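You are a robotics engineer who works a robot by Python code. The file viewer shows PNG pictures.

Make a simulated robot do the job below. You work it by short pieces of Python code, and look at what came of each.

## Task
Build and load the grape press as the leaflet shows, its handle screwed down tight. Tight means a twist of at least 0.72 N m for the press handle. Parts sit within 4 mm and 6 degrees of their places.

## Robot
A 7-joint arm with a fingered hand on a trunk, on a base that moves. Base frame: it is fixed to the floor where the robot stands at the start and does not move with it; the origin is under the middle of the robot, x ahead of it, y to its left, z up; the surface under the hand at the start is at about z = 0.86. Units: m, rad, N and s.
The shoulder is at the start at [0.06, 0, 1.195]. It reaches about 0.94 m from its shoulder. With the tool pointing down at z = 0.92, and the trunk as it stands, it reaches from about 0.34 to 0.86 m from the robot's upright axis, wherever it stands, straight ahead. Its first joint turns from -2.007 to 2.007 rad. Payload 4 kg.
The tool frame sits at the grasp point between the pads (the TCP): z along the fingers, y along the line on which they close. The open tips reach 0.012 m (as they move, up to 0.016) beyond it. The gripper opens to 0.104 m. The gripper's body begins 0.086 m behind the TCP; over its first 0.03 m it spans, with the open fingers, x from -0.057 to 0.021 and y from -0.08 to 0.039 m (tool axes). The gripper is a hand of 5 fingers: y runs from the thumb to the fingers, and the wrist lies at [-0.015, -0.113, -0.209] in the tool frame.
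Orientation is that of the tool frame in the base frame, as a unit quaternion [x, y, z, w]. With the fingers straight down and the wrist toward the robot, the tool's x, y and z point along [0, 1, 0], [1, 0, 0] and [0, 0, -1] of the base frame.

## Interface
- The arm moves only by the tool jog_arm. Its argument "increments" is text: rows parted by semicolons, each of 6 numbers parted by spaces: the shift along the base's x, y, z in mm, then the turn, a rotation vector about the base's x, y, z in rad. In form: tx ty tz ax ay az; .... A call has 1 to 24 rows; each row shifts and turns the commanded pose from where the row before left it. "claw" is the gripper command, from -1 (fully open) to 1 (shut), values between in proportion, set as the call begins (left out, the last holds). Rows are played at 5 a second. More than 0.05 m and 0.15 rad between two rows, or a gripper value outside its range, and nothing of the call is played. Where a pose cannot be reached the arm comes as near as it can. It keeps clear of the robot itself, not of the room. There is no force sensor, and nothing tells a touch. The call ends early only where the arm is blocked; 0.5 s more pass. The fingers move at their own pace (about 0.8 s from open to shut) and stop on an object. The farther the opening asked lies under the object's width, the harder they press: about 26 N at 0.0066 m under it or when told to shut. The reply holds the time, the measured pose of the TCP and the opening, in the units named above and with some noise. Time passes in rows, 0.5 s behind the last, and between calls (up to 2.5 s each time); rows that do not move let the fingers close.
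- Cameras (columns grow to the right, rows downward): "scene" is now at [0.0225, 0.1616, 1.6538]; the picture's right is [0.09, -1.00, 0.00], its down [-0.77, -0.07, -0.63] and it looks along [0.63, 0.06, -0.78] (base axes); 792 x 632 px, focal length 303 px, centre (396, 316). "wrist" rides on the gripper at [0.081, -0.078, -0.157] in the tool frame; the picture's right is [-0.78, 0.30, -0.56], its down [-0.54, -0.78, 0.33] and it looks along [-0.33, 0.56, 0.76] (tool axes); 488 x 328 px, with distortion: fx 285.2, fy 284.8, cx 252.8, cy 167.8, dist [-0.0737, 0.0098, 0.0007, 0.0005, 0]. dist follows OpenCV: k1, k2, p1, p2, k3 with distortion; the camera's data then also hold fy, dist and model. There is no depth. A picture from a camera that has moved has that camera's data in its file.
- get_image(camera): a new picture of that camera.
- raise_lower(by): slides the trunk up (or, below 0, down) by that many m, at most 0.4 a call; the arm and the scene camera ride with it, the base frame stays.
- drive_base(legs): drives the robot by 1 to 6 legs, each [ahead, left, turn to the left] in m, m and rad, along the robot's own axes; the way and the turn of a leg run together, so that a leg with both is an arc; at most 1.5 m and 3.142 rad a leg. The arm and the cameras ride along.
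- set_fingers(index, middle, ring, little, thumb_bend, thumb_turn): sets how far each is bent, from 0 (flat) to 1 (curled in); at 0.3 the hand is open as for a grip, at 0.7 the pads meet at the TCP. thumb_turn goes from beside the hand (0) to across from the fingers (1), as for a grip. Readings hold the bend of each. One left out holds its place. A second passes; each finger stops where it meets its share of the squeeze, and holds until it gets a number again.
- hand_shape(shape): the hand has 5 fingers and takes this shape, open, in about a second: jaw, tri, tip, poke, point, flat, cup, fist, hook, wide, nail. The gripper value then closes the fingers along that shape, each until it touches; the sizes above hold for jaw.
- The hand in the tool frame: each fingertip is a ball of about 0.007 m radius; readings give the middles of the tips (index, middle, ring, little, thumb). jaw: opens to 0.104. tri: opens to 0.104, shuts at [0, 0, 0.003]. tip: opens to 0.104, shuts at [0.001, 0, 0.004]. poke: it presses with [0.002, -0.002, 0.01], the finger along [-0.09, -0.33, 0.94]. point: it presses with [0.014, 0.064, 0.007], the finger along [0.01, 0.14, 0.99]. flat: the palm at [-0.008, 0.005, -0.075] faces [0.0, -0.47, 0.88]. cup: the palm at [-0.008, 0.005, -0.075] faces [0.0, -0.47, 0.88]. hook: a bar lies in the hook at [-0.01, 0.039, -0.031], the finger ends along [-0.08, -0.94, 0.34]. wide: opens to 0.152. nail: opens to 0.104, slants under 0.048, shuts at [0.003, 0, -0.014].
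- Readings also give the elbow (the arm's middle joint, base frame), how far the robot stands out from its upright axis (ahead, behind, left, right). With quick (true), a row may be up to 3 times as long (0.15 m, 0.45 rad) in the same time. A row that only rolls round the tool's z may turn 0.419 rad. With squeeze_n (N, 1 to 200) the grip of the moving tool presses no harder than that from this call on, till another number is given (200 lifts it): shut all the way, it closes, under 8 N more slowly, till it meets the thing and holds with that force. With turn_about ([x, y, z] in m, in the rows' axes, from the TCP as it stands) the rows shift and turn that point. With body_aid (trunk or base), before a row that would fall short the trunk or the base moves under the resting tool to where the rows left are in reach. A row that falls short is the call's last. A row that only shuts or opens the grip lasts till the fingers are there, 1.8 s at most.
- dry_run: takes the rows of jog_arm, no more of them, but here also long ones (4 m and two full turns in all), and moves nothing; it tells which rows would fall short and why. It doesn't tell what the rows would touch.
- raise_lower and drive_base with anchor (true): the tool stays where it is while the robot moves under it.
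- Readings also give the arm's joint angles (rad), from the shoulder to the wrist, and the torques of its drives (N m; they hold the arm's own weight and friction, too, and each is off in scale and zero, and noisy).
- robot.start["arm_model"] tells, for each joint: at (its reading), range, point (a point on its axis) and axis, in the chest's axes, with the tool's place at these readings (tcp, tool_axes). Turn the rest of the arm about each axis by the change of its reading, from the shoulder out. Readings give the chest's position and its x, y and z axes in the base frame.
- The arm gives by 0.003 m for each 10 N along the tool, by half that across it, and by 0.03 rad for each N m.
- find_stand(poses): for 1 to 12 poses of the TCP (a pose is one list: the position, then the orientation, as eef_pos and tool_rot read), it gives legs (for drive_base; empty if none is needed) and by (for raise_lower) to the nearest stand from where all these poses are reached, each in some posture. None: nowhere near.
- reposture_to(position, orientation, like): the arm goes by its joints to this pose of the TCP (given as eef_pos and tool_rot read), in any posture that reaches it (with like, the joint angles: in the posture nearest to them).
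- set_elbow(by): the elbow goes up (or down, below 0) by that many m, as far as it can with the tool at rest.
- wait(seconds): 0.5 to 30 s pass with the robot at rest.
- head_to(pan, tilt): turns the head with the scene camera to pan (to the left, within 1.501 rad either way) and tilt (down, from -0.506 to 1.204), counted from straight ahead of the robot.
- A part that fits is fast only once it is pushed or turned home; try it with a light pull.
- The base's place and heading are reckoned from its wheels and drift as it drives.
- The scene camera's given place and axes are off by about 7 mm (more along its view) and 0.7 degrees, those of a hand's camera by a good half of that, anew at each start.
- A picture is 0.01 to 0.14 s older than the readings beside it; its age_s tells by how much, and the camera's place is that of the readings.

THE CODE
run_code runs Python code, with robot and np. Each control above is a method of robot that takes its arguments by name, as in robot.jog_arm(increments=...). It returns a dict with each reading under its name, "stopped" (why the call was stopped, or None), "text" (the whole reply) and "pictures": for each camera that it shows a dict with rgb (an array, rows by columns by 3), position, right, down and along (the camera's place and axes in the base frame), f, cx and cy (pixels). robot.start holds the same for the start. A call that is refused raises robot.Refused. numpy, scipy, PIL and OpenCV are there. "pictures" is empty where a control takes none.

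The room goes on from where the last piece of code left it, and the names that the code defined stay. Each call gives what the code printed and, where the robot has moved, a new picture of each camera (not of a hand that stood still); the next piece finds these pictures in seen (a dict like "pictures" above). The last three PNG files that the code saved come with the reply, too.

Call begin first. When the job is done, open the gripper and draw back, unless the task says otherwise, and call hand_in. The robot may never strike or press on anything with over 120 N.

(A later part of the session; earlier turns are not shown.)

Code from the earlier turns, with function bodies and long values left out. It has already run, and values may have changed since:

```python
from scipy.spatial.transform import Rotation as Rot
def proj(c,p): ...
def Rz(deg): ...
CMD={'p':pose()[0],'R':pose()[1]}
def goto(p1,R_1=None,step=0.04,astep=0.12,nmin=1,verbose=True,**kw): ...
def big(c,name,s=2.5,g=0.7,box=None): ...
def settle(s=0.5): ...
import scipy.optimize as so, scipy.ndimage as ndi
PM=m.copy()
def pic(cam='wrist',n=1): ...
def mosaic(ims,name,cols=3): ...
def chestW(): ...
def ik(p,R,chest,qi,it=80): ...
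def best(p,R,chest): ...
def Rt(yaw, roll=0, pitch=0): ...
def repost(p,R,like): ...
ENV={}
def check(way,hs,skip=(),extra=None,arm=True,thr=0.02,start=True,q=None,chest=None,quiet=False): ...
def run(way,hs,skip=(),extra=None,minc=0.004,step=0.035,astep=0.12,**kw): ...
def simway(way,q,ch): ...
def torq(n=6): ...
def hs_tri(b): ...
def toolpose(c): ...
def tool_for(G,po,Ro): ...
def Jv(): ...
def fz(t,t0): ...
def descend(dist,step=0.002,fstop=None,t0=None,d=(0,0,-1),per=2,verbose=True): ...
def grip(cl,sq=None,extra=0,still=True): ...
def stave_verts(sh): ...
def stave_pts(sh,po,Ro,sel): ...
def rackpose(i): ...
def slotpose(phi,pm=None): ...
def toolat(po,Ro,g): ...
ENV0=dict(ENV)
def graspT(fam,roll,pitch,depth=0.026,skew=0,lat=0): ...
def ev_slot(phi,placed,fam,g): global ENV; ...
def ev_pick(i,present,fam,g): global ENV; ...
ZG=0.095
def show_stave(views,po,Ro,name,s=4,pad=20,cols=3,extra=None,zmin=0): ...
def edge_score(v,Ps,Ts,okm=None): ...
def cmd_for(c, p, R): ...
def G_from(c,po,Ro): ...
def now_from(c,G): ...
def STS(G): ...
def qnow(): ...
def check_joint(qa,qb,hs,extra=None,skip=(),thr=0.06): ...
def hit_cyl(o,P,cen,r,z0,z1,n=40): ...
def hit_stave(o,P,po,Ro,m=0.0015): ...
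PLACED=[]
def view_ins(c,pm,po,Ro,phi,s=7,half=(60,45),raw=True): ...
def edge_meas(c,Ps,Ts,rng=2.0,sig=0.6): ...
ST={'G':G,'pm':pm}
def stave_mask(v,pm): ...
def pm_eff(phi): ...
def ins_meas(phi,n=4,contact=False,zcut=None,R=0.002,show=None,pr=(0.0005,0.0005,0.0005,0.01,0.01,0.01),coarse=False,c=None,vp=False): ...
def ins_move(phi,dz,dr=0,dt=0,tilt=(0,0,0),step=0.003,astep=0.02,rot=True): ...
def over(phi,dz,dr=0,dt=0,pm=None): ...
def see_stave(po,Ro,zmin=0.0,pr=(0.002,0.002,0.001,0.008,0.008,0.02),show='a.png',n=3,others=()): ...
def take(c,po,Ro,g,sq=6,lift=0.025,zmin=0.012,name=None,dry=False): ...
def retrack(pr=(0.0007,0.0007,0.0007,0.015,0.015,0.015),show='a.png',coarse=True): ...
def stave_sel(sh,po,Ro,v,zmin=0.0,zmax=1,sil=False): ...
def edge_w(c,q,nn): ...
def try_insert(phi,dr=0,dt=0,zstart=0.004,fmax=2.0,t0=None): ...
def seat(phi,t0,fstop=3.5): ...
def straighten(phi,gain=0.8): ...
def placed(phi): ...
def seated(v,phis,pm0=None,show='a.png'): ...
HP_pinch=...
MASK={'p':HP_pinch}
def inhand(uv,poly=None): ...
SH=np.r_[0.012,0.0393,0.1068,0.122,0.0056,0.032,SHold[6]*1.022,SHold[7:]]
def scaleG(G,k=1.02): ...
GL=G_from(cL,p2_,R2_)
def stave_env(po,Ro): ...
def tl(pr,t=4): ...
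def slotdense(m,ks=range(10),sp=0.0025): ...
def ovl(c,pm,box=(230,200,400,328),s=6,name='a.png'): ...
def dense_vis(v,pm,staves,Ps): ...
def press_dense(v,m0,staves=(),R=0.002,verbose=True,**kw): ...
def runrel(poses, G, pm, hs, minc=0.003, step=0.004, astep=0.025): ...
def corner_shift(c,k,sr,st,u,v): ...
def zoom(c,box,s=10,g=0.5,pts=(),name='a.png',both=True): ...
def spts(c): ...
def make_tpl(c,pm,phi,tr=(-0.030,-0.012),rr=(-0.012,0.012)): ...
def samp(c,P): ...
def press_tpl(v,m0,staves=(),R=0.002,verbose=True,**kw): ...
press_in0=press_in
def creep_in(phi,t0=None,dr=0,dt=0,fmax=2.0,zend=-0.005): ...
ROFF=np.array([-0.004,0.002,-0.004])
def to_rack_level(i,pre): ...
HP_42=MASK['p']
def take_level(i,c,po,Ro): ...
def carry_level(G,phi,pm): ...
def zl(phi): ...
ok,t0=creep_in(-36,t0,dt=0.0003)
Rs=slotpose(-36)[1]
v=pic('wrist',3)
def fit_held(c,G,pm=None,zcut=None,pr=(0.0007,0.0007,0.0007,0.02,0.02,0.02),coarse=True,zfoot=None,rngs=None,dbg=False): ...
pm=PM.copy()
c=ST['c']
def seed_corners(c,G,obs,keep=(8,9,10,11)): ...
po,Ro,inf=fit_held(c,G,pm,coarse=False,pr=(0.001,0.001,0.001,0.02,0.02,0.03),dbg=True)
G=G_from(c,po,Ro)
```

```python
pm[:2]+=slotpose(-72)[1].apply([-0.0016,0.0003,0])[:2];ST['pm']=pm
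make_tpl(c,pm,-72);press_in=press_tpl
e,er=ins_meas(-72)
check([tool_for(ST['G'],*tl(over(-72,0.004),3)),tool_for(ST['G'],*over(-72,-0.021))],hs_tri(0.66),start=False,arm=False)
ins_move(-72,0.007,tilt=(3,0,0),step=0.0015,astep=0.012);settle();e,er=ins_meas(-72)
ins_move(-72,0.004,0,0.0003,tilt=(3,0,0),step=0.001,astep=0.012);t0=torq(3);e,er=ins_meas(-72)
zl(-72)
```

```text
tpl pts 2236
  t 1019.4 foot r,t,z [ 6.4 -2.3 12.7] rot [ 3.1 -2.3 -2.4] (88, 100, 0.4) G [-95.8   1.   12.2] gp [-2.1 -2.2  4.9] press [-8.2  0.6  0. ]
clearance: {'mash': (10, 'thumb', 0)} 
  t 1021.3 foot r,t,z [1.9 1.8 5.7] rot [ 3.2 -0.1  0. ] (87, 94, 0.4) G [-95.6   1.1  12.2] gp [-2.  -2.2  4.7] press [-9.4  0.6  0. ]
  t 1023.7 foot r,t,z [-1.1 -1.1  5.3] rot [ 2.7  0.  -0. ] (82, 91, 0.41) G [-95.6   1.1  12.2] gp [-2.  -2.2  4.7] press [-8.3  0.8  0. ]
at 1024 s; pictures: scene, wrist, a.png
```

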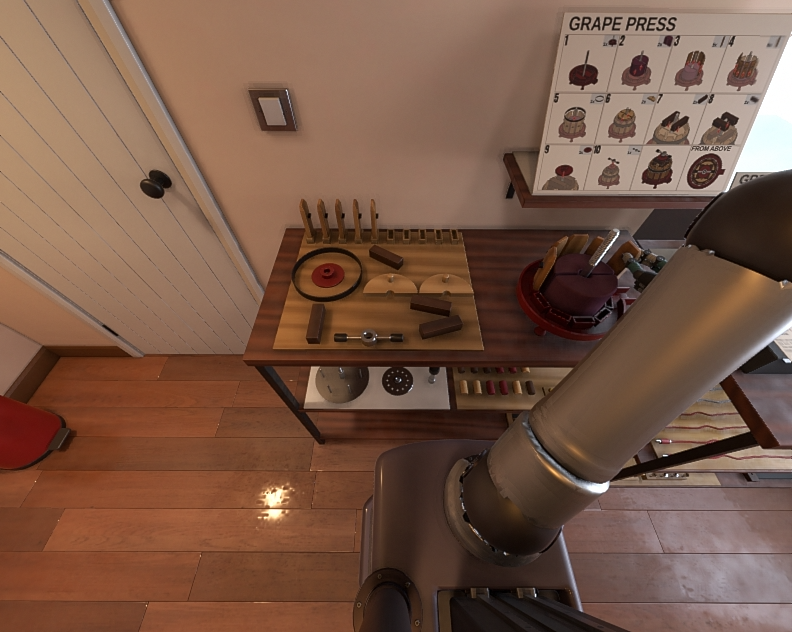

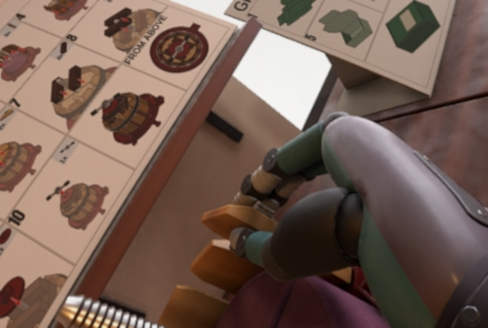

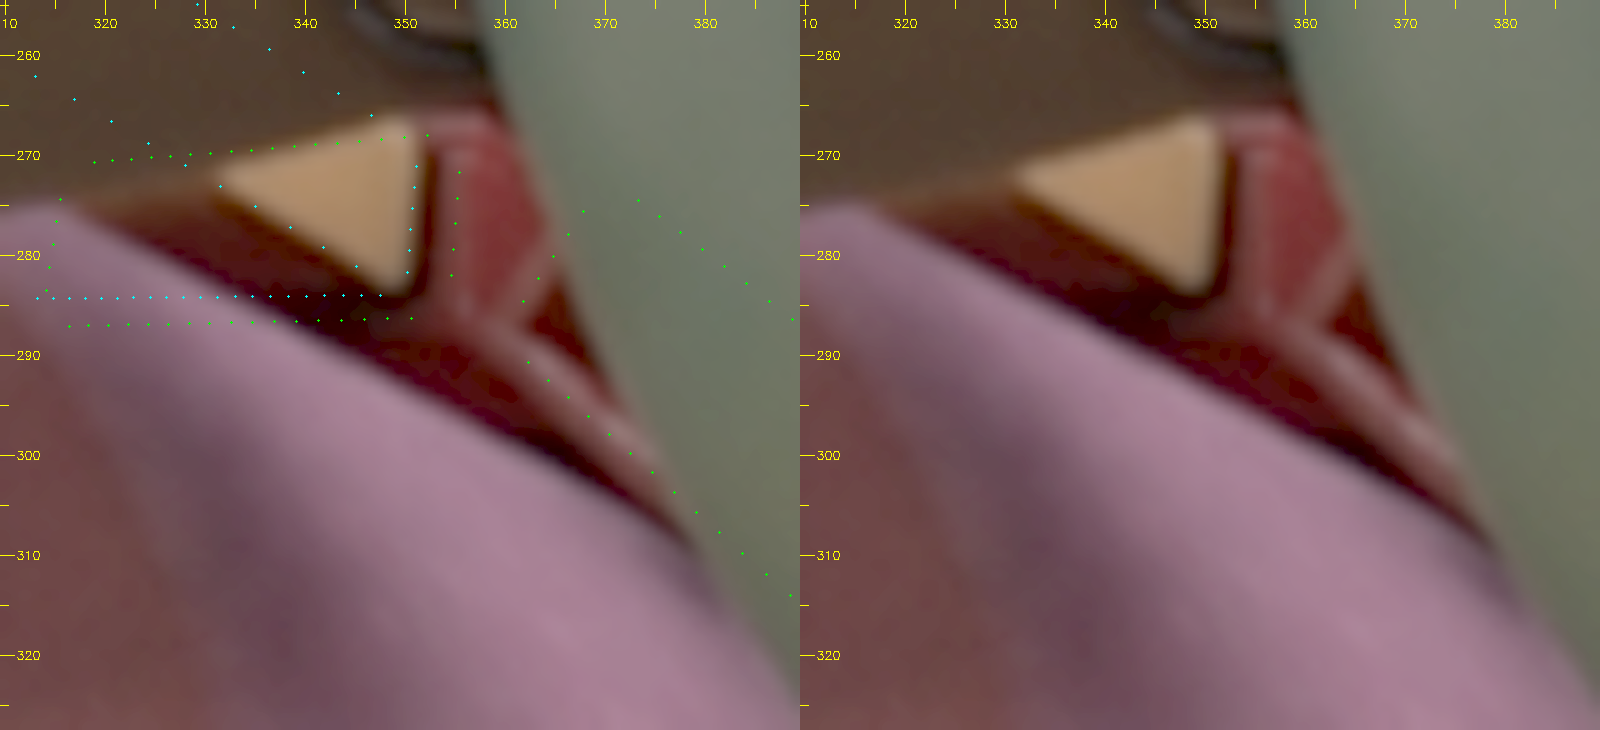

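```python
ok,t0=creep_in(-72,t0,dt=0.0004);zl(-72)
if ok:
    straighten(-72,0.8);out=descend(0.022,0.0015,fstop=3.5,t0=t0,per=1)
    print('foot by kinematics',now_from(pic('wrist',1),ST['G'])[0])
```

```text
F 0.0  t 1024.7 foot r,t,z [-0.4 -0.7  4.9] rot [ 2.8 -0.2 -0.2] (81, 91, 0.38) G [-95.6   1.4  12.3] gp [-2.  -2.2  4.6] press [-7.1 -0.3  0. ]
  F -0.0  t 1026.0 foot r,t,z [-0.4  1.2  2.2] rot [ 2.7  0.  -0. ] (79, 91, 0.4) G [-95.6   1.1  12.3] gp [-2.  -2.3  4.6] press [-8.6  0.8  0. ]
  F 0.1  t 1027.1 foot r,t,z [0.4 1.  1. ] rot [2.9 0.1 1.4] (80, 92, 0.41) G [-95.4   1.1  12.2] gp [-1.8 -2.1  4.3] press [-9.4  0.8  0. ]
  F 0.1  t 1028.3 foot r,t,z [-0.2 -0.1  1.2] rot [3.  0.4 1.5] (85, 96, 0.4) G [-95.3   0.5  12.6] gp [-1.7 -2.2  4.3] press [-8.4  0.4  0. ]
  F 0.1  tpl shift [-7.9  0.1] ncc 0.84 1294
  t 1029.3 foot r,t,z [-0.5 -0.1  0.7] rot [3.2 0.3 1.6] (73, 79, 0.39) G [-95.2   0.7  12.7] gp [-1.7 -2.1  4.3] press [-7.9  0.1  0. ]
  F -0.1  tpl shift [-9.5  1. ] ncc 0.65 1292
  t 1030.4 foot r,t,z [ 0.8  2.9 -2.6] rot [3.2 0.3 1.5] (72, 78, 0.42) G [-95.2   0.7  12.9] gp [-1.7 -2.1  4.4] press [-9.5  1.   0. ]
  F -0.1  tpl shift [-11.1   1.5] ncc 0.48 1533
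  t 1031.4 foot r,t,z [ 1.9  4.5 -2.6] rot [3.3 0.3 1.5] (72, 78, 0.42) G [-95.2   0.8  13. ] gp [-1.7 -2.   4.5] press [-11.1   1.5   0. ]
  F 0.2  tpl shift [-11.4   0.7] ncc 0.46 1650
  t 1032.6 foot r,t,z [ 1.6  3.9 -3.3] rot [3.1 0.1 1.5] (71, 78, 0.41) G [-95.3   1.1  12.8] gp [-1.7 -2.   4.5] press [-11.4   0.7   0. ]
  F 0.1  tpl shift [-12.1   1.2] ncc 0.42 1422
  t 1033.8 foot r,t,z [ 1.4  4.  -6. ] rot [3.1 0.1 1.5] (71, 77, 0.42) G [-95.3   1.2  12.9] gp [-1.7 -2.   4.6] press [-12.1   1.2   0. ]
descent (mm,F,dz): [(1.5, -0.3, np.float64(1.7)), (3.0, -0.2, np.float64(1.4)), (4.5, -0.2, np.float64(1.2)), (6.0, 0.2, np.float64(1.9)), (7.5, -0.2, np.float64(2.3)), (9.0, 0.0, np.float64(1.9)), (10.5, -0.1, np.float64(1.3)), (12.0, -0.2, np.float64(1.0)), (13.5, 0.2, np.float64(1.5)), (15.0, 3.9, np.float64(2.5))]
foot by kinematics [ 0.5102 -0.3536  0.9176]
at 1041 s; pictures: scene, wrist, a.png
```

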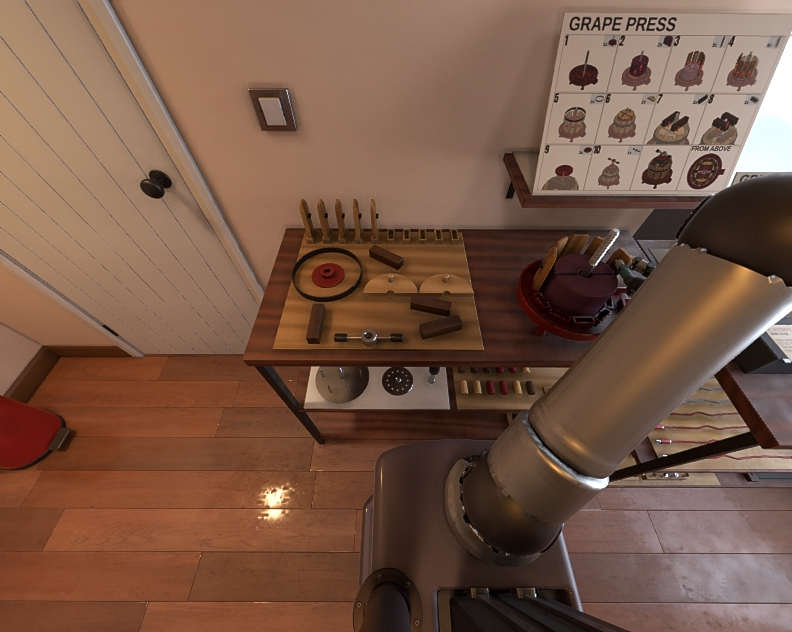

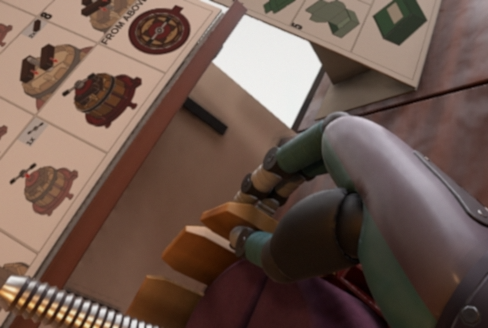

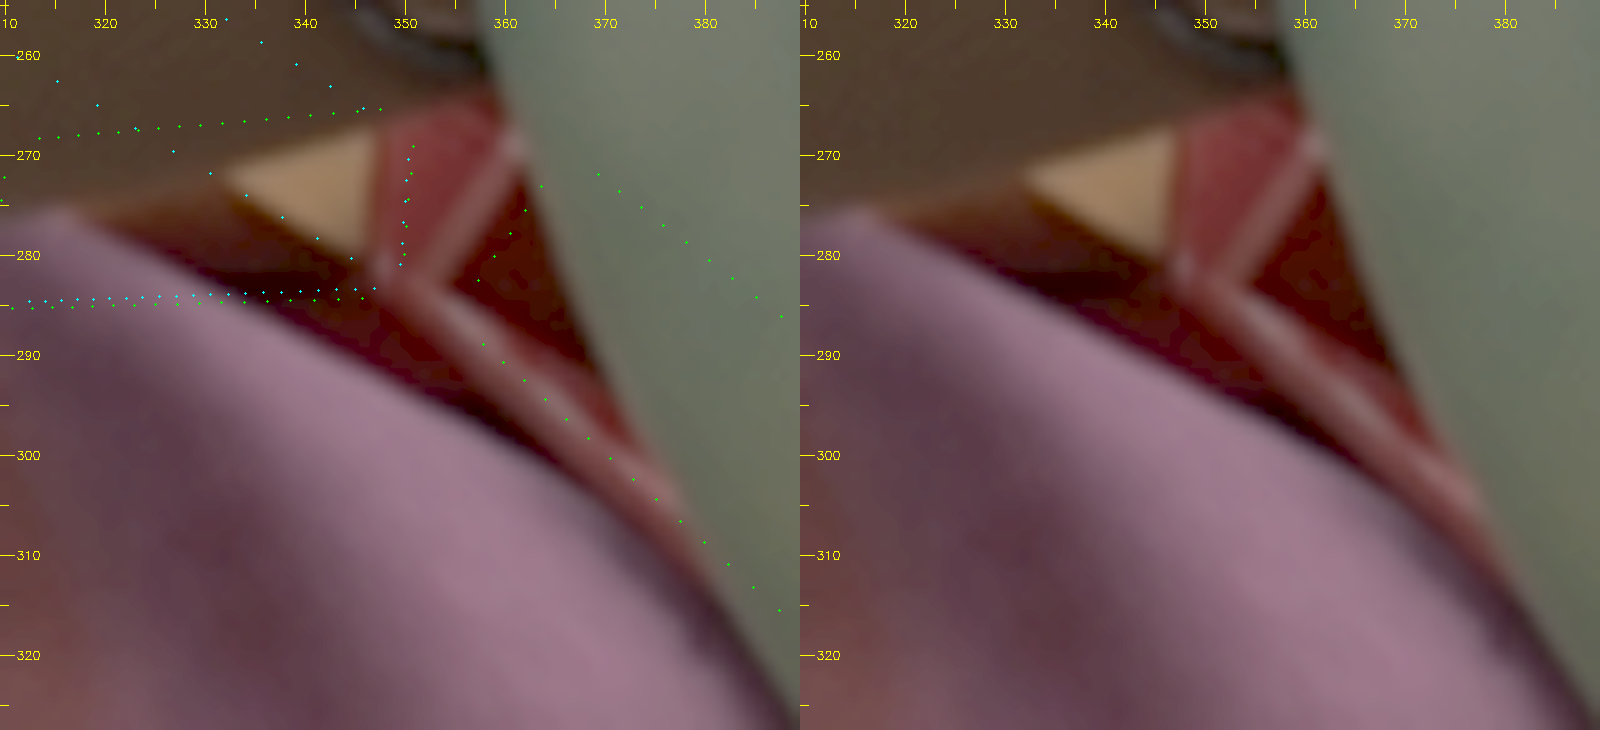

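```python
press_in=press_in0
grip(0.55);placed(-72)
Rs=slotpose(-72)[1]
goto(CMD['p']+Rs.apply([0.001,-0.035,0.008]),step=0.003,verbose=False)
run([(CMD['p']+[-0.0,-0.01,0.06],CMD['R'])],hs_tri(0.6),step=0.01,minc=0)
ch=chestW()
for i,present in((4,[0,1,2,3,4]),(2,[0,1,2]),(0,[0]),(0,[0,1,2,3,4])):
    for roll in(-10,-20,-30,-40):
        g=graspT(180,roll,0,0.022);w2,p2,R2=ev_pick(i,present,180,g);print(i,present,roll,round(w2[0]*1000),w2[1:],best(p2,R2,ch))
pl=[36,72,0,-36,-72]
for phi in(252,216,180,144,108):
    for roll in((-20,-30,-40) if phi!=108 else (0,-10,-20,-30)):
        g=graspT(180,roll,0,0.022);w,p,R=ev_slot(phi,pl,180,g);print(phi,roll,round(w[0]*1000),w[1:],best(p,R,ch))
    pl=pl+[phi]
```

```text
grip w 0.022 [0.6, 0.61, 0.95, 0.96, 0.62, 1.0] [[8.8, 18.8, 3.6], [-7.5, 19.2, 4.1], [-25.0, -7.0, -55.5], [-35.4, -7.1, -62.2], [-0.4, -20.7, 2.3]]
clearance: {'mash': (17, 'thumb', 0)} ik err 0.0000 margin 0.60 minq6 -1.21 q [ 0.91  0.47 -0.19  2.02 -0.84 -1.07  2.1 ]
 cmd [ 0.4707 -0.3789  1.0778] err mm [ 1.2 -1.5  3.8] deg [-0.5  0.3  0.2] w 0.022 q [ 0.84  0.47 -0.28  2.01 -0.85 -1.08  2.13]
4 [0, 1, 2, 3, 4] -10 -3 ('rack3', 'index') ('ok margin 0.19', array([-0.07,  1.28,  0.65,  0.23, -0.01,  1.4 , -1.44]))
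4 [0, 1, 2, 3, 4] -20 -5 ('rack3', 'index') ('ok margin 0.66', array([ 0.1 ,  1.11,  0.76,  0.69, -0.09,  1.03, -1.51]))
4 [0, 1, 2, 3, 4] -30 -3 ('rack3', 'middle') ('ok margin 0.92', array([ 0.21,  1.04,  0.87,  0.95, -0.19,  0.75, -1.55]))
4 [0, 1, 2, 3, 4] -40 -4 ('rack3', 'middle') ('ok margin 1.11', array([ 0.32,  1.04,  0.99,  1.15, -0.36,  0.5 , -1.54]))
2 [0, 1, 2] -10 -3 ('rack1', 'index') ('FAIL 0.126', array([-0.39,  1.42,  1.19,  0.04, -0.63,  1.55, -1.43]))
2 [0, 1, 2] -20 -5 ('rack1', 'index') ('ok margin 0.45', array([-0.13,  1.18,  0.7 ,  0.49, -0.12,  1.05, -1.39]))
2 [0, 1, 2] -30 -3 ('rack1', 'middle') ('ok margin 0.77', array([-0.02,  1.08,  0.79,  0.8 , -0.23,  0.74, -1.42]))
2 [0, 1, 2] -40 -4 ('rack1', 'middle') ('ok margin 0.99', array([ 0.16,  1.19,  1.21,  1.02, -0.92,  0.58, -1.12]))
0 [0] -10 20 ('wall', 'palm') ('FAIL 0.313', array([-0.64,  1.47,  1.22,  0.04, -0.7 ,  1.63, -1.48]))
0 [0] -20 31 ('wall', 'little') ('FAIL 0.069', array([-0.54,  1.43,  1.18,  0.04, -0.69,  1.31, -1.4 ]))
0 [0] -30 42 ('wall', 'little') ('ok margin 0.46', array([-0.28,  1.2 ,  0.7 ,  0.49, -0.26,  0.82, -1.31]))
0 [0] -40 47 ('wall', 'middle') ('ok margin 0.75', array([-0.19,  1.12,  0.76,  0.78, -0.43,  0.53, -1.26]))
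0 [0, 1, 2, 3, 4] -10 6 ('rack1', 'thumb') ('FAIL 0.313', array([-0.64,  1.47,  1.22,  0.04, -0.7 ,  1.63, -1.48]))
0 [0, 1, 2, 3, 4] -20 5 ('rack1', 'thumb') ('FAIL 0.069', array([-0.54,  1.43,  1.18,  0.04, -0.69,  1.31, -1.4 ]))
0 [0, 1, 2, 3, 4] -30 4 ('rack1', 'thumb') ('ok margin 0.46', array([-0.28,  1.2 ,  0.7 ,  0.49, -0.26,  0.82, -1.31]))
0 [0, 1, 2, 3, 4] -40 5 ('rack1', 'thumb') ('ok margin 0.75', array([-0.19,  1.12,  0.76,  0.78, -0.43,  0.53, -1.26]))
252 -20 10 ('mash', 'index') ('ok margin 0.61', array([ 1.15,  0.67,  0.33,  1.24,  0.52,  1.39, -2.37]))
252 -30 9 ('mash', 'index') ('ok margin 0.45', array([ 1.51,  0.72,  0.83,  1.38,  0.32,  1.17, -2.38]))
252 -40 7 ('mash', 'index') ('ok margin 0.26', array([ 1.69,  0.79,  1.04,  1.51,  0.29,  1.01, -2.5 ]))
216 -20 10 ('mash', 'index') ('ok margin 0.64', array([ 0.69,  0.33, -0.33,  1.74,  0.95,  1.01, -2.22]))
216 -30 9 ('mash', 'index') ('ok margin 0.57', array([ 1.21,  0.25,  0.29,  1.88,  0.92,  0.75, -2.36]))
216 -40 7 ('mash', 'index') ('ok margin 0.29', array([ 1.28,  0.2 ,  0.35,  2.  ,  1.19,  0.63, -2.71]))
180 -20 10 ('mash', 'index') ('ok margin 0.40', array([-0.05,  0.08, -0.82,  2.05,  0.69,  0.42, -1.4 ]))
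180 -30 9 ('mash', 'index') ('ok margin 0.35', array([-0.21,  0.03, -0.87,  2.13,  0.34,  0.19, -1.13]))
180 -40 7 ('mash', 'index') ('ok margin 0.44', array([-0.91,  0.15, -1.55,  2.21,  0.89,  0.03, -1.67]))
144 -20 10 ('mash', 'index') ('ok margin 0.63', array([-0.91,  0.5 , -1.55,  2.02,  0.26,  0.47, -0.14]))
144 -30 9 ('mash', 'index') ('ok margin 0.65', array([-0.94,  0.71, -1.58,  2.  ,  0.31,  0.51, -0.17]))
144 -40 7 ('mash', 'index') ('ok margin 0.66', array([-0.95,  0.91, -1.61,  1.99,  0.36,  0.54, -0.21]))
108 0 5 ('st144', 'ring') ('ok margin 0.77', array([-0.85,  0.73, -1.55,  1.88,  0.44,  0.74,  0.52]))
108 -10 11 ('mash', 'index') ('ok margin 0.88', array([-0.8 ,  0.83, -1.53,  1.78,  0.37,  0.88,  0.52]))
108 -20 10 ('mash', 'index') ('ok margin 0.98', array([-0.75,  0.92, -1.49,  1.67,  0.3 ,  1.01,  0.51]))
108 -30 9 ('mash', 'index') ('ok margin 0.88', array([-0.71,  1.  , -1.46,  1.58,  0.23,  1.13,  0.49]))
at 1048 s; pictures: scene, wrist
```

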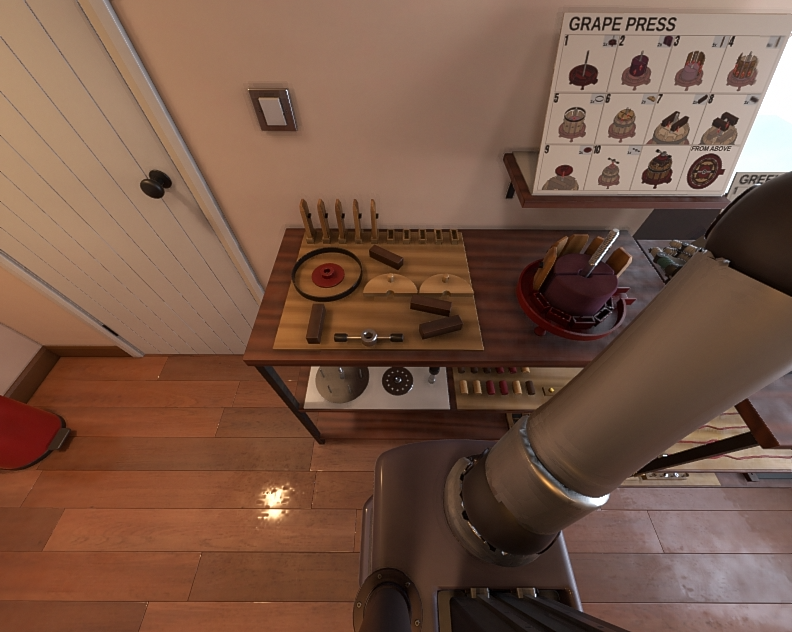

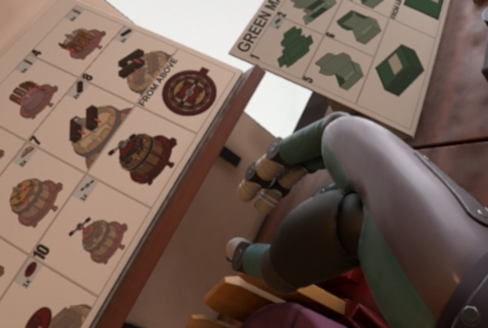

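```python
gN=graspT(180,-30,0,0.118-0.097)
pg,Rg=toolat(*rackpose(0),gN)
pre=[(np.array([0.50,-0.37,1.22]),Rt(-65,84)),(np.array([0.53,-0.20,1.23]),Rt(-62,84)),(np.array([0.60,0.08,1.20]),Rt(-78,75))]
out,qm=simway([(CMD['p'],CMD['R'])]+pre,qnow(),chestW());print(*out,sep='\n')
pt=np.array([0.60,0.25,1.16]);Rp=Rt(70,-25)
q1,e,m=ik(pt,Rp,chestW(),[-0.1,0.6,0.3,1.2,0,0.6,-1.2],it=8);print(q1,e,m)
check_joint(qm,q1,hs_tri(0.6),thr=0.12)
w2=[(pt,Rp),(pg+[-0.01,0,0.07],Rg),(pg+[0,0,0.035],Rg),(pg,Rg),(pg+[0,0,0.04],Rg),(pg+[-0.08,0,0.05],Rg),toolat(np.array([0.50,0.10,1.0]),Rz(-100),gN),toolat(np.array([0.38,-0.15,1.0]),Rz(-120),gN),toolat(np.array([0.37,-0.30,0.98]),Rz(-120),gN),toolat(*over(240,0.02,0.02),gN),toolat(*over(252,0.008,0,0),gN),toolat(*over(252,-0.021,0,0),gN)]
out,_=simway(w2,q1,chestW());print(*out,sep='\n')
G_=(gN[1].inv().apply(-gN[0]),gN[1].inv())
for k in range(len(w2)-1): check(w2[k:k+2],hs_tri(0.6 if k<3 else 0.66),thr=0.03,start=False,arm=False,extra=STS(G_) if k>=4 else None)
```

```text
[0] amp 0.9 mg 0.43 q6min -1.07 e 0.000 q [ 0.82  0.29 -0.28  1.75 -1.25 -0.95  2.57]
[1] amp 1.1 mg 0.29 q6min -0.93 e 0.000 q [ 0.6  -0.02 -0.11  2.06 -1.03 -0.65  2.38]
[2] amp 3.4 mg 0.16 q6min -1.05 e 0.000 q [ 0.6   0.21  1.15  1.93  1.35 -1.05  0.23]
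[-0.1149  0.3445  0.3572  1.3039  0.1263  0.7843 -1.0179] 2.428423759298411e-14 0.6587000979694129
joint path {} tcp box [0.6  0.08 1.16] [0.6455 0.2984 1.2424]
[0] amp 3.3 mg 0.36 q6min 0.75 e 0.000 q [-0.36  1.11  0.43  0.4   0.02  0.96 -1.33]
[1] amp 1.2 mg 0.36 q6min 0.91 e 0.000 q [-0.35  1.16  0.43  0.4   0.03  0.91 -1.36]
[2] amp 1.6 mg 0.40 q6min 0.82 e 0.000 q [-0.33  1.17  0.44  0.49  0.03  0.82 -1.39]
[3] amp 1.7 mg 0.35 q6min 0.84 e 0.000 q [-0.36  1.16  0.43  0.38  0.03  0.93 -1.36]
[4] amp 5.7 mg 0.47 q6min 0.65 e 0.000 q [-0.29  0.85  0.45  0.96  0.05  0.65 -1.31]
[5] amp 2.3 mg 0.29 q6min 0.53 e 0.000 q [ 0.73 -0.02  0.73  1.9   0.82  0.82 -2.01]
[6] amp 0.7 mg 0.10 q6min 0.84 e 0.000 q [ 1.07 -0.19  0.2   2.05  0.89  1.21 -2.4 ]
[7] amp 1.2 mg 0.16 q6min 1.21 e 0.000 q [ 1.18  0.18  0.08  1.74  0.82  1.32 -2.59]
[8] amp 1.5 mg 0.42 q6min 1.26 e 0.000 q [ 1.11  0.45  0.1   1.47  0.81  1.26 -2.51]
[9] amp 0.8 mg 0.41 q6min 1.30 e 0.000 q [ 1.08  0.56  0.14  1.34  0.75  1.37 -2.59]
[10] amp 0.7 mg 0.36 q6min 1.32 e 0.000 q [ 1.08  0.59  0.14  1.38  0.76  1.32 -2.64]
clearance: {} 
clearance: {'rack0': (11, 'index', 0), 'rack1': (21, 'thumb', 0)} 
clearance: {'rack1': (5, 'thumb', 0), 'rack0': (6, 'thumb', 0)} 
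clearance: {'rack0': (-1, 'middle', 0), 'rack1': (9, 'thumb', 0)} 
clearance: {'rack0': (-15, 'held', 0), 'parts': (13, 'held', 0)} 
clearance: {'parts': (19, 'held', 0)} 
clearance: {} 
clearance: {} 
clearance: {'mash': (18, 'held', 0), 'pan': (20, 'held', 0)} 
clearance: {'mash': (4, 'held', 0), 'pan': (8, 'held', 0), 'st-72': (9, 'held', 0), 'rod': (25, 'middle', 0)} 
clearance: {'pan': (-21, 'held', 0), 'mash': (4, 'held', 0), 'st-72': (9, 'held', 0), 'rod': (25, 'middle', 0)}
at 1048 s; pictures: none, as the robot has not moved
```

```python
gN=graspT(180,-32,0,0.118-0.097);pg,Rg=toolat(*rackpose(0),gN)
run(pre,hs_tri(0.6),step=0.022,astep=0.1,claw=0.42)
assert check_joint(qnow(),q1,hs_tri(0.6),thr=0.12)>0.06
repost(pt,Rp,q1)
run([(pg+[-0.03,0,0.08],Rg)],hs_tri(0.58),step=0.015,astep=0.08)
run([(pg+[0,0,0.05],Rg)],hs_tri(0.58),step=0.005);settle()
MASK['p']=HP_42
c,po,Ro=see_stave(*rackpose(0),zmin=0.012,pr=(0.004,0.004,0.002,0.01,0.01,0.015))
```

```text
clearance: {} ik err 0.0000 margin 0.16 minq6 -1.09 q [ 0.53  0.18  1.07  1.93  1.37 -1.02  0.24]
 cmd [0.6  0.08 1.2 ] err mm [ 1.5 -1.8  1.3] deg [-0.4  0.1  0.2] w 0.0269 q [ 0.71  0.23  1.27  1.93  1.34 -1.06  0.2 ]
joint path {} tcp box [0.5996 0.0778 1.1577] [0.6464 0.2981 1.2423]
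repost cmd [0.6  0.25 1.16] err mm [-0.8  0.2 -0.7] deg [-0.2 -0.1 -0.1] w 0.0271 q [-0.08  0.34  0.4   1.31  0.11  0.78 -1.01]
clearance: {} ik err 0.0000 margin 0.60 minq6 0.73 q [-0.31  0.98  0.49  0.64 -0.03  0.83 -1.31]
 cmd [0.727 0.398 1.059] err mm [ 0.8 -0.4  2.2] deg [ 0.2  0.1 -0.2] w 0.0271 q [-0.3   0.96  0.47  0.65 -0.01  0.82 -1.32]
clearance: {} ik err 0.0000 margin 0.43 minq6 0.82 q [-0.33  1.11  0.48  0.47 -0.02  0.87 -1.36]
 cmd [0.757 0.398 1.029] err mm [ 2.5 -0.4  1.1] deg [ 0.2  0.1 -0.2] w 0.0271 q [-0.33  1.1   0.47  0.47 -0.02  0.87 -1.36]
  stave shift [ 1.8 -5.4 -2.4] rot [ 0.   0.8 -0.1] (113, 123, 0.48)
at 1066 s; pictures: scene, wrist, a.png
```

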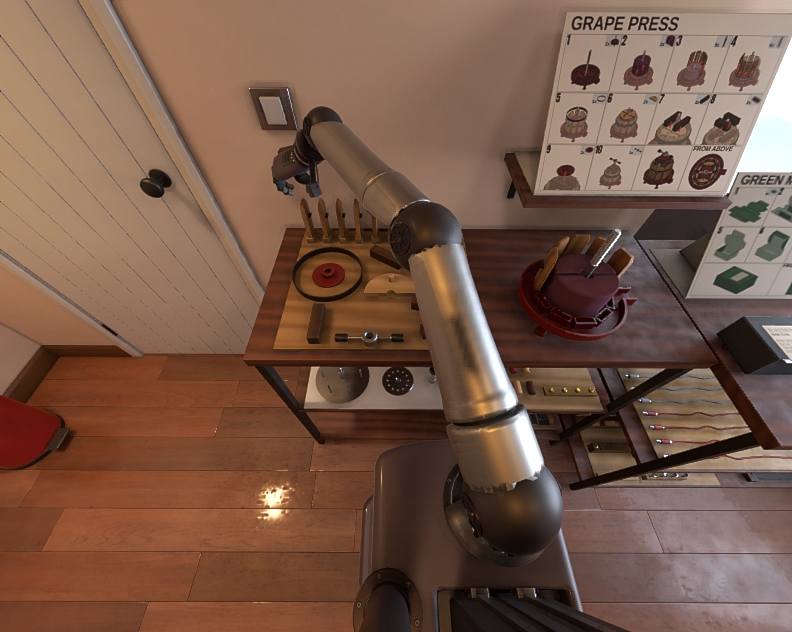

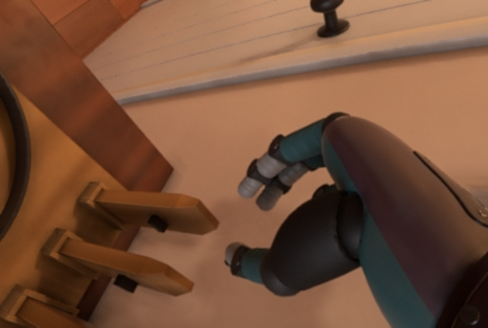

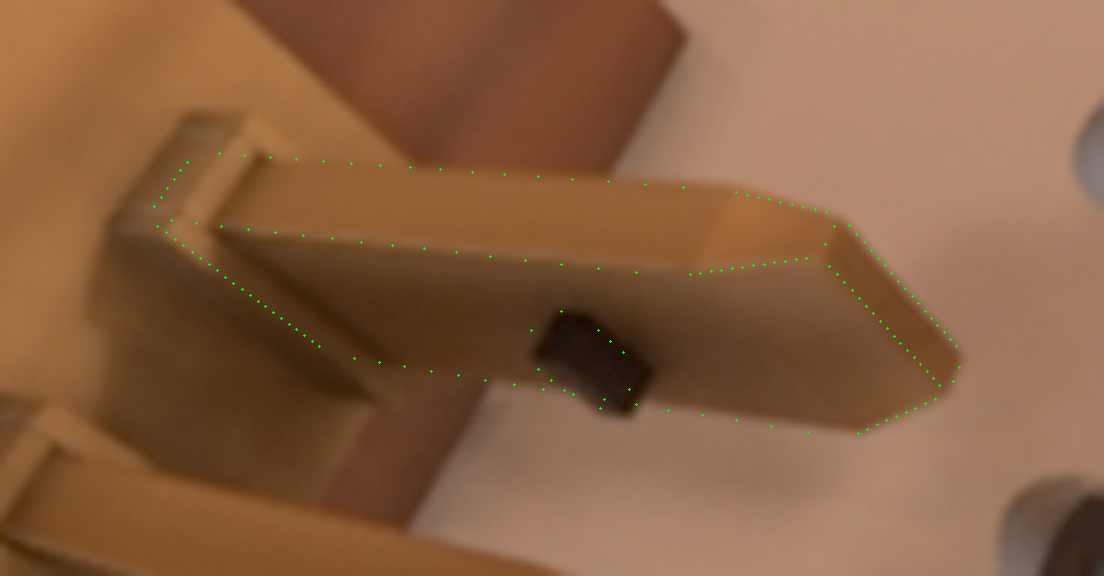

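```python
SH[6]=0.079
def take(c,po,Ro,g,sq=6,lift=0.025,zmin=0.012,name=None,h=0.097,Rv=None):
    Rv=Rz(np.degrees(Ro.as_rotvec()[2])) if Rv is None else Rv;gp=po+Ro.apply([0,0,h]);po0=gp-[0,0,h]
    pg,Rg=toolat(po0,Rv,g);pc,_=cmd_for(c,pg,Rg)
    up=CMD['p'][2]-pc[2]
    goto(pc+[0,0,min(up,0.04)],Rg,step=0.003,astep=0.02,verbose=False);goto(pc,Rg,step=0.004,verbose=False);settle()
    c,po,Ro=see_stave(po,Ro,zmin,pr=(0.0012,0.0012,0.0012,0.005,0.005,0.015),show=None)
    G_=G_from(c,po,Ro);gp=G_[0]+G_[1].apply([0,0,h]);print('  grasp pt in tool',np.round(gp*1000,1))
    d=gp-[0,-0.0008,0.0035];assert np.abs(d).max()<0.004
    goto(CMD['p']+CMD['R'].apply(d),verbose=False);G_=(G_[0]-d,G_[1])
    grip(0.6,still=False);settle();grip(1,sq);t0=torq(1);MASK['p']=HP_pinch
    goto(CMD['p']+[0,0,lift],step=0.003,verbose=False);settle();print('  F',round(fz(torq(1),t0),1))
    if name: ENV.pop(name,None);ENV0.pop(name,None)
    ST['G']=G_;ST['G0']=G_
    return retrack(pr=(0.001,0.0007,0.001,0.02,0.02,0.02))
G=take(c,po,Ro,gN,name='rack0',Rv=rackpose(0)[1])
```

```text
stave shift [ 0.2 -0.4 -1. ] rot [ 0.2 -0.3  0.3] (96, 102, 0.38)
  grasp pt in tool [0.2 0.8 3.3]
grip w 0.0214 [0.62, 0.62, 0.95, 0.96, 0.62, 1.0] [[8.6, 17.7, 3.7], [-9.0, 18.3, 4.2], [-24.4, -5.7, -55.4], [-35.9, -7.7, -60.5], [0.5, -17.9, 3.1]]
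grip w 0.0069 [0.67, 0.67, 1.0, 1.0, 0.68, 1.0] [[8.6, 9.7, 5.0], [-7.9, 10.4, 4.4], [-25.1, -5.4, -64.1], [-37.0, -6.4, -70.8], [-0.3, -12.4, 3.4]]
  F -0.3
  t 1078.3 G [50.1  2.6 86.8] gp [ 0.5 -2.1  7.1] rot vs grasp [-0.3  2.7 -2.4] (123, 132, 0.45) w 0.007
at 1078 s; pictures: scene, wrist, a.png
```

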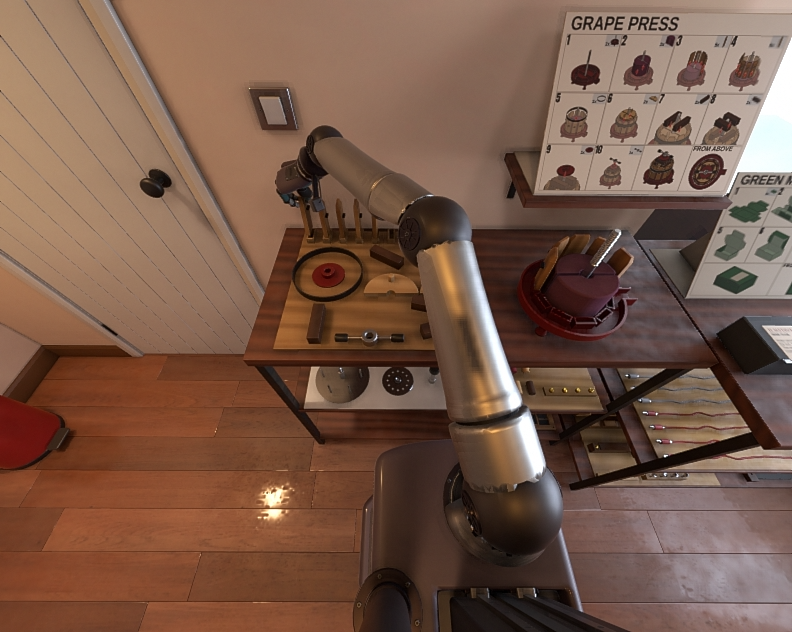

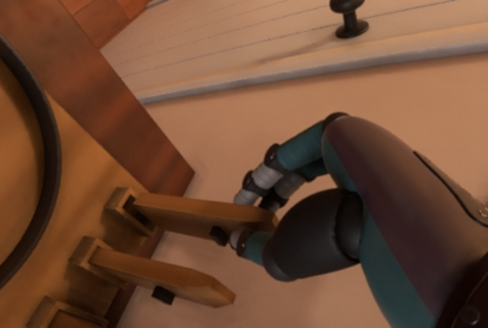

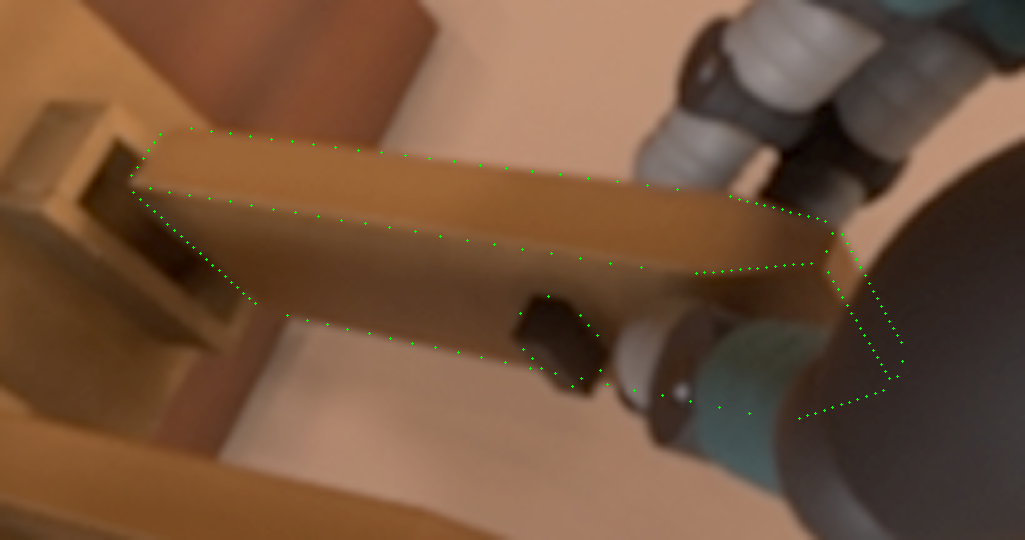

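```python
pm=PM.copy();pm[:2]+=[-0.005,0.0];ST.update(pm=pm,zoff=0.001)
run([(CMD['p']+[-0.01,0,0.012],CMD['R'])],hs_tri(0.66),step=0.004)
way=[(CMD['p']+[-0.07,0,0.015],CMD['R']),tool_for(G,np.array([0.52,0.10,1.0]),Rz(-100)),tool_for(G,np.array([0.40,-0.16,1.0]),Rz(-115)),tool_for(G,np.array([0.385,-0.28,0.99]),Rz(-115)),tool_for(G,*over(236,0.025,0.018,0,pm)),tool_for(G,*over(252,0.015,0.006,-0.004,pm))]
print(*simway([(CMD['p'],CMD['R'])]+way,qnow(),chestW())[0],sep='\n')
run(way[:4],hs_tri(0.66),extra=STS(G),step=0.016,astep=0.07)
run(way[4:],hs_tri(0.66),extra=STS(G),step=0.007,astep=0.04);settle()
G=retrack(show=None);e,er=ins_meas(252,R=0.006,show='a.png',vp=True)
```

```text
clearance: {'rack1': (19, 'thumb', 0)} ik err 0.0000 margin 0.58 minq6 0.75 q [-0.29  1.04  0.48  0.67 -0.02  0.75 -1.36]
 cmd [0.7396 0.3976 1.0124] err mm [-0.4  0.5  0.9] deg [ 0.2  0.1 -0.2] w 0.0079 q [-0.29  1.03  0.48  0.68 -0.01  0.74 -1.36]
[0] amp 3.6 mg 0.71 q6min 0.58 e 0.000 q [-0.26  0.81  0.49  1.05  0.01  0.58 -1.29]
[1] amp 2.0 mg 0.36 q6min 0.51 e 0.000 q [ 0.77  0.04  0.82  1.84  0.7   0.78 -1.98]
[2] amp 0.8 mg 0.16 q6min 0.80 e 0.000 q [ 1.16 -0.11  0.32  1.97  0.86  1.23 -2.5 ]
[3] amp 1.1 mg 0.23 q6min 1.24 e 0.000 q [ 1.25  0.16  0.22  1.73  0.77  1.34 -2.63]
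[4] amp 0.7 mg 0.39 q6min 1.17 e 0.000 q [ 1.2   0.37  0.21  1.55  0.76  1.17 -2.51]
[5] amp 1.0 mg 0.37 q6min 1.22 e 0.000 q [ 1.18  0.53  0.24  1.36  0.68  1.36 -2.63]
clearance: {'parts': (7, 'held', 0), 'mash': (16, 'held', 3)} ik err 0.0000 margin 0.17 minq6 0.51 q [ 0.98  0.16 -0.09  1.73  0.82  1.37 -2.66]
 cmd [ 0.3829 -0.2765  1.0902] err mm [-1.3 -0.2  0. ] deg [-0.2  0.  -0.1] w 0.0076 q [ 1.1   0.15  0.04  1.74  0.8   1.35 -2.65]
clearance: {'mash': (10, 'held', 0), 'pan': (15, 'held', 1)} ik err 0.0000 margin 0.36 minq6 1.18 q [ 1.19  0.53  0.26  1.36  0.67  1.35 -2.62]
 cmd [ 0.4539 -0.3549  1.0518] err mm [-0.5  0.3  1.7] deg [-0.1  0.2  0.1] w 0.0084 q [ 1.11  0.52  0.15  1.36  0.72  1.38 -2.65]
  t 1098.2 G [49.2  4.3 86.6] gp [ 0.1 -2.6  6.8] rot vs grasp [-0.1  4.  -4.8] (112, 127, 0.27) w 0.0081
  press shift mm [-4.9 -1.9 -0. ] yaw -0.13 n 55 / 58 med 0.22
  t 1098.2 foot r,t,z [ 2.7 -4.4 15.8] rot [ 0.1  1.3 -2.3] (113, 126, 0.3) G [49.2  4.3 86.7] gp [ 0.1 -2.6  6.8] press [-4.9 -1.9 -0. ]
at 1098 s; pictures: scene, wrist, a.png
```

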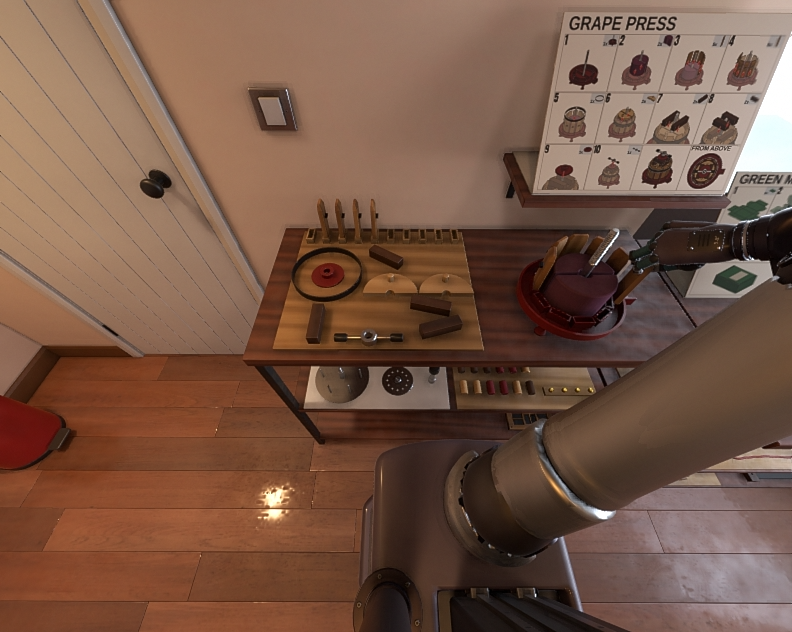

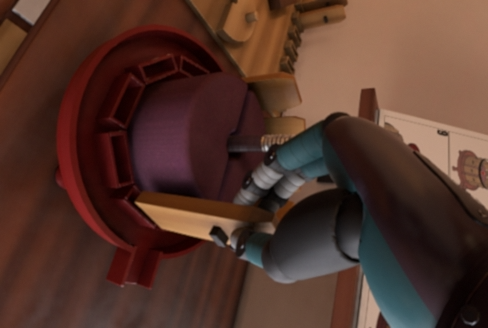

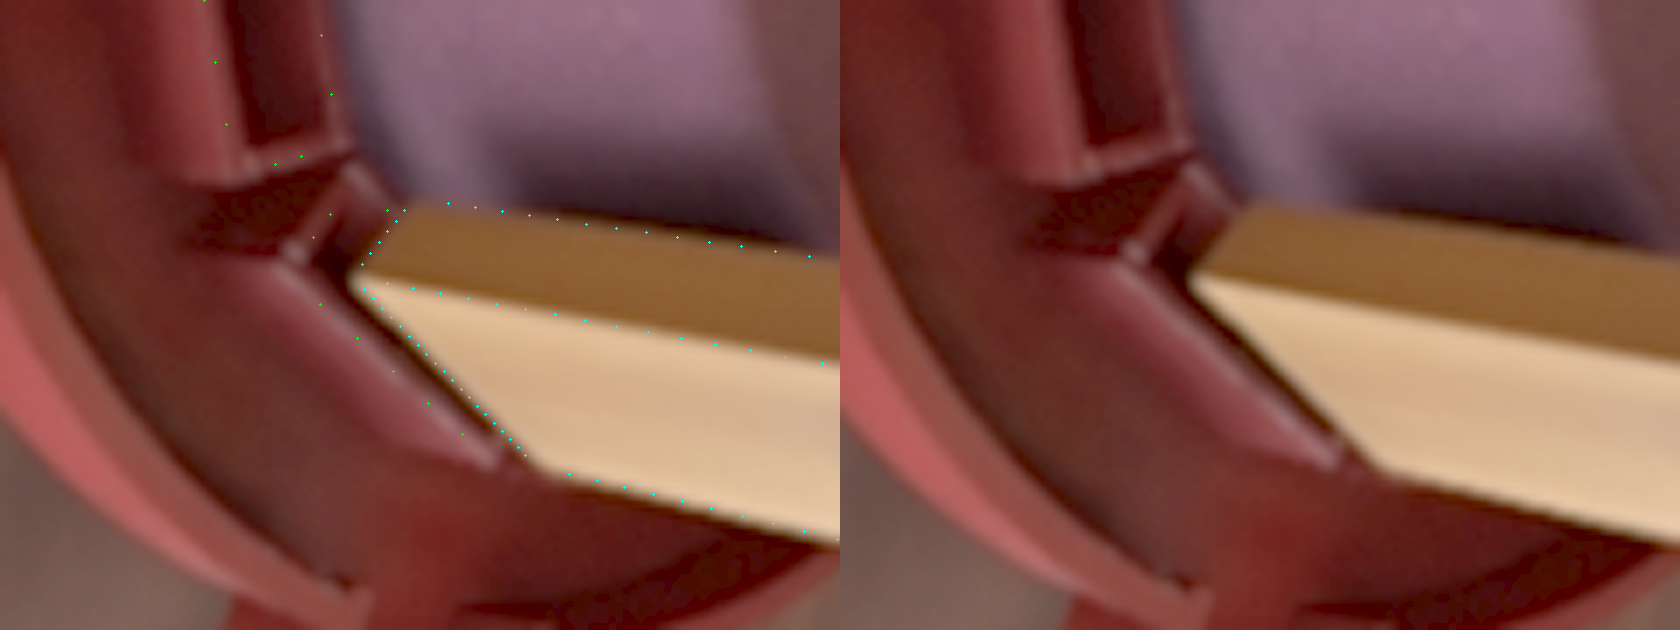

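```python
ST['zoff']=0.002
def insert(phi,tilt=2.5,dr=0,dt=0.0003):
    ins_move(phi,0.008,dr,dt,tilt=(tilt,0,0),step=0.002,astep=0.012);settle();ins_meas(phi)
    ins_move(phi,0.0045,dr,dt,tilt=(tilt,0,0),step=0.001,astep=0.012);t0=torq(3);ins_meas(phi)
    ok,t0=creep_in(phi,t0,dr,dt,zend=-0.0055)
    mosaic(view_ins(ST['c'],ST['pm'],ST['po'],ST['Ro'],phi),'a.png',2)
    return ok,t0
def finish(phi,t0):
    straighten(phi,0.8);out=descend(0.022,0.0015,fstop=3.5,t0=t0,per=1);e,er=ins_meas(phi,zcut=0.942);return e
ok,t0=insert(252)
if ok: finish(252,t0)
```

```text
t 1100.3 foot r,t,z [1.5 0.4 7.9] rot [ 2.4 -0.7 -0.2] (113, 126, 0.3) G [49.3  2.7 86.5] gp [ 0.  -2.7  6.6] press [-4.3 -0.7  0.2]
  t 1102.8 foot r,t,z [0.2 0.3 5.6] rot [ 2.4 -0.1 -0.3] (113, 127, 0.33) G [49.2  2.5 86.4] gp [-0.  -2.9  6.5] press [-4.5 -0.   0.4]
  F -0.3  t 1104.1 foot r,t,z [-2.8  0.2  4.8] rot [2.4 1.5 0.2] (114, 127, 0.28) G [49.3  5.5 86.4] gp [ 0.2 -2.5  6.7] press [-3.  -0.8  0.8]
  F -0.1  t 1105.6 foot r,t,z [0.8 0.9 2.8] rot [ 2.  -0.1  0.6] (112, 126, 0.31) G [50.2  3.  86.2] gp [ 0.1 -2.5  6.9] press [-5.  -1.9  0.3]
  F -0.2  t 1106.8 foot r,t,z [0.7 0.4 1.8] rot [ 1.9 -0.   0.2] (112, 126, 0.34) G [50.   3.1 86.4] gp [-0.1 -2.5  7.1] press [-4.9 -0.1  1.1]
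  F 0.2  t 1107.8 foot r,t,z [0.2 0.6 0.6] rot [ 2.  -0.1  0.2] (111, 126, 0.36) G [49.9  3.  86.5] gp [-0.2 -2.4  7.2] press [-4.4 -1.2  0.2]
  F 1.2  t 1108.8 foot r,t,z [ 1.  -0.3  0.2] rot [ 1.4 -0.8 -0.7] (91, 100, 0.41) G [50.7  2.  86. ] gp [-0.3 -2.5  7.2] press [-4.6 -1.4  0.3]
  F 3.4  t 1109.8 foot r,t,z [ 1.6 -1.2 -0.1] rot [ 1.  -1.4 -0.9] (92, 100, 0.4) G [51.1  1.2 85.4] gp [-0.8 -2.4  7.1] press [-5.6 -1.4  0. ]
BLOCKED
at 1110 s; pictures: scene, wrist, a.png
```

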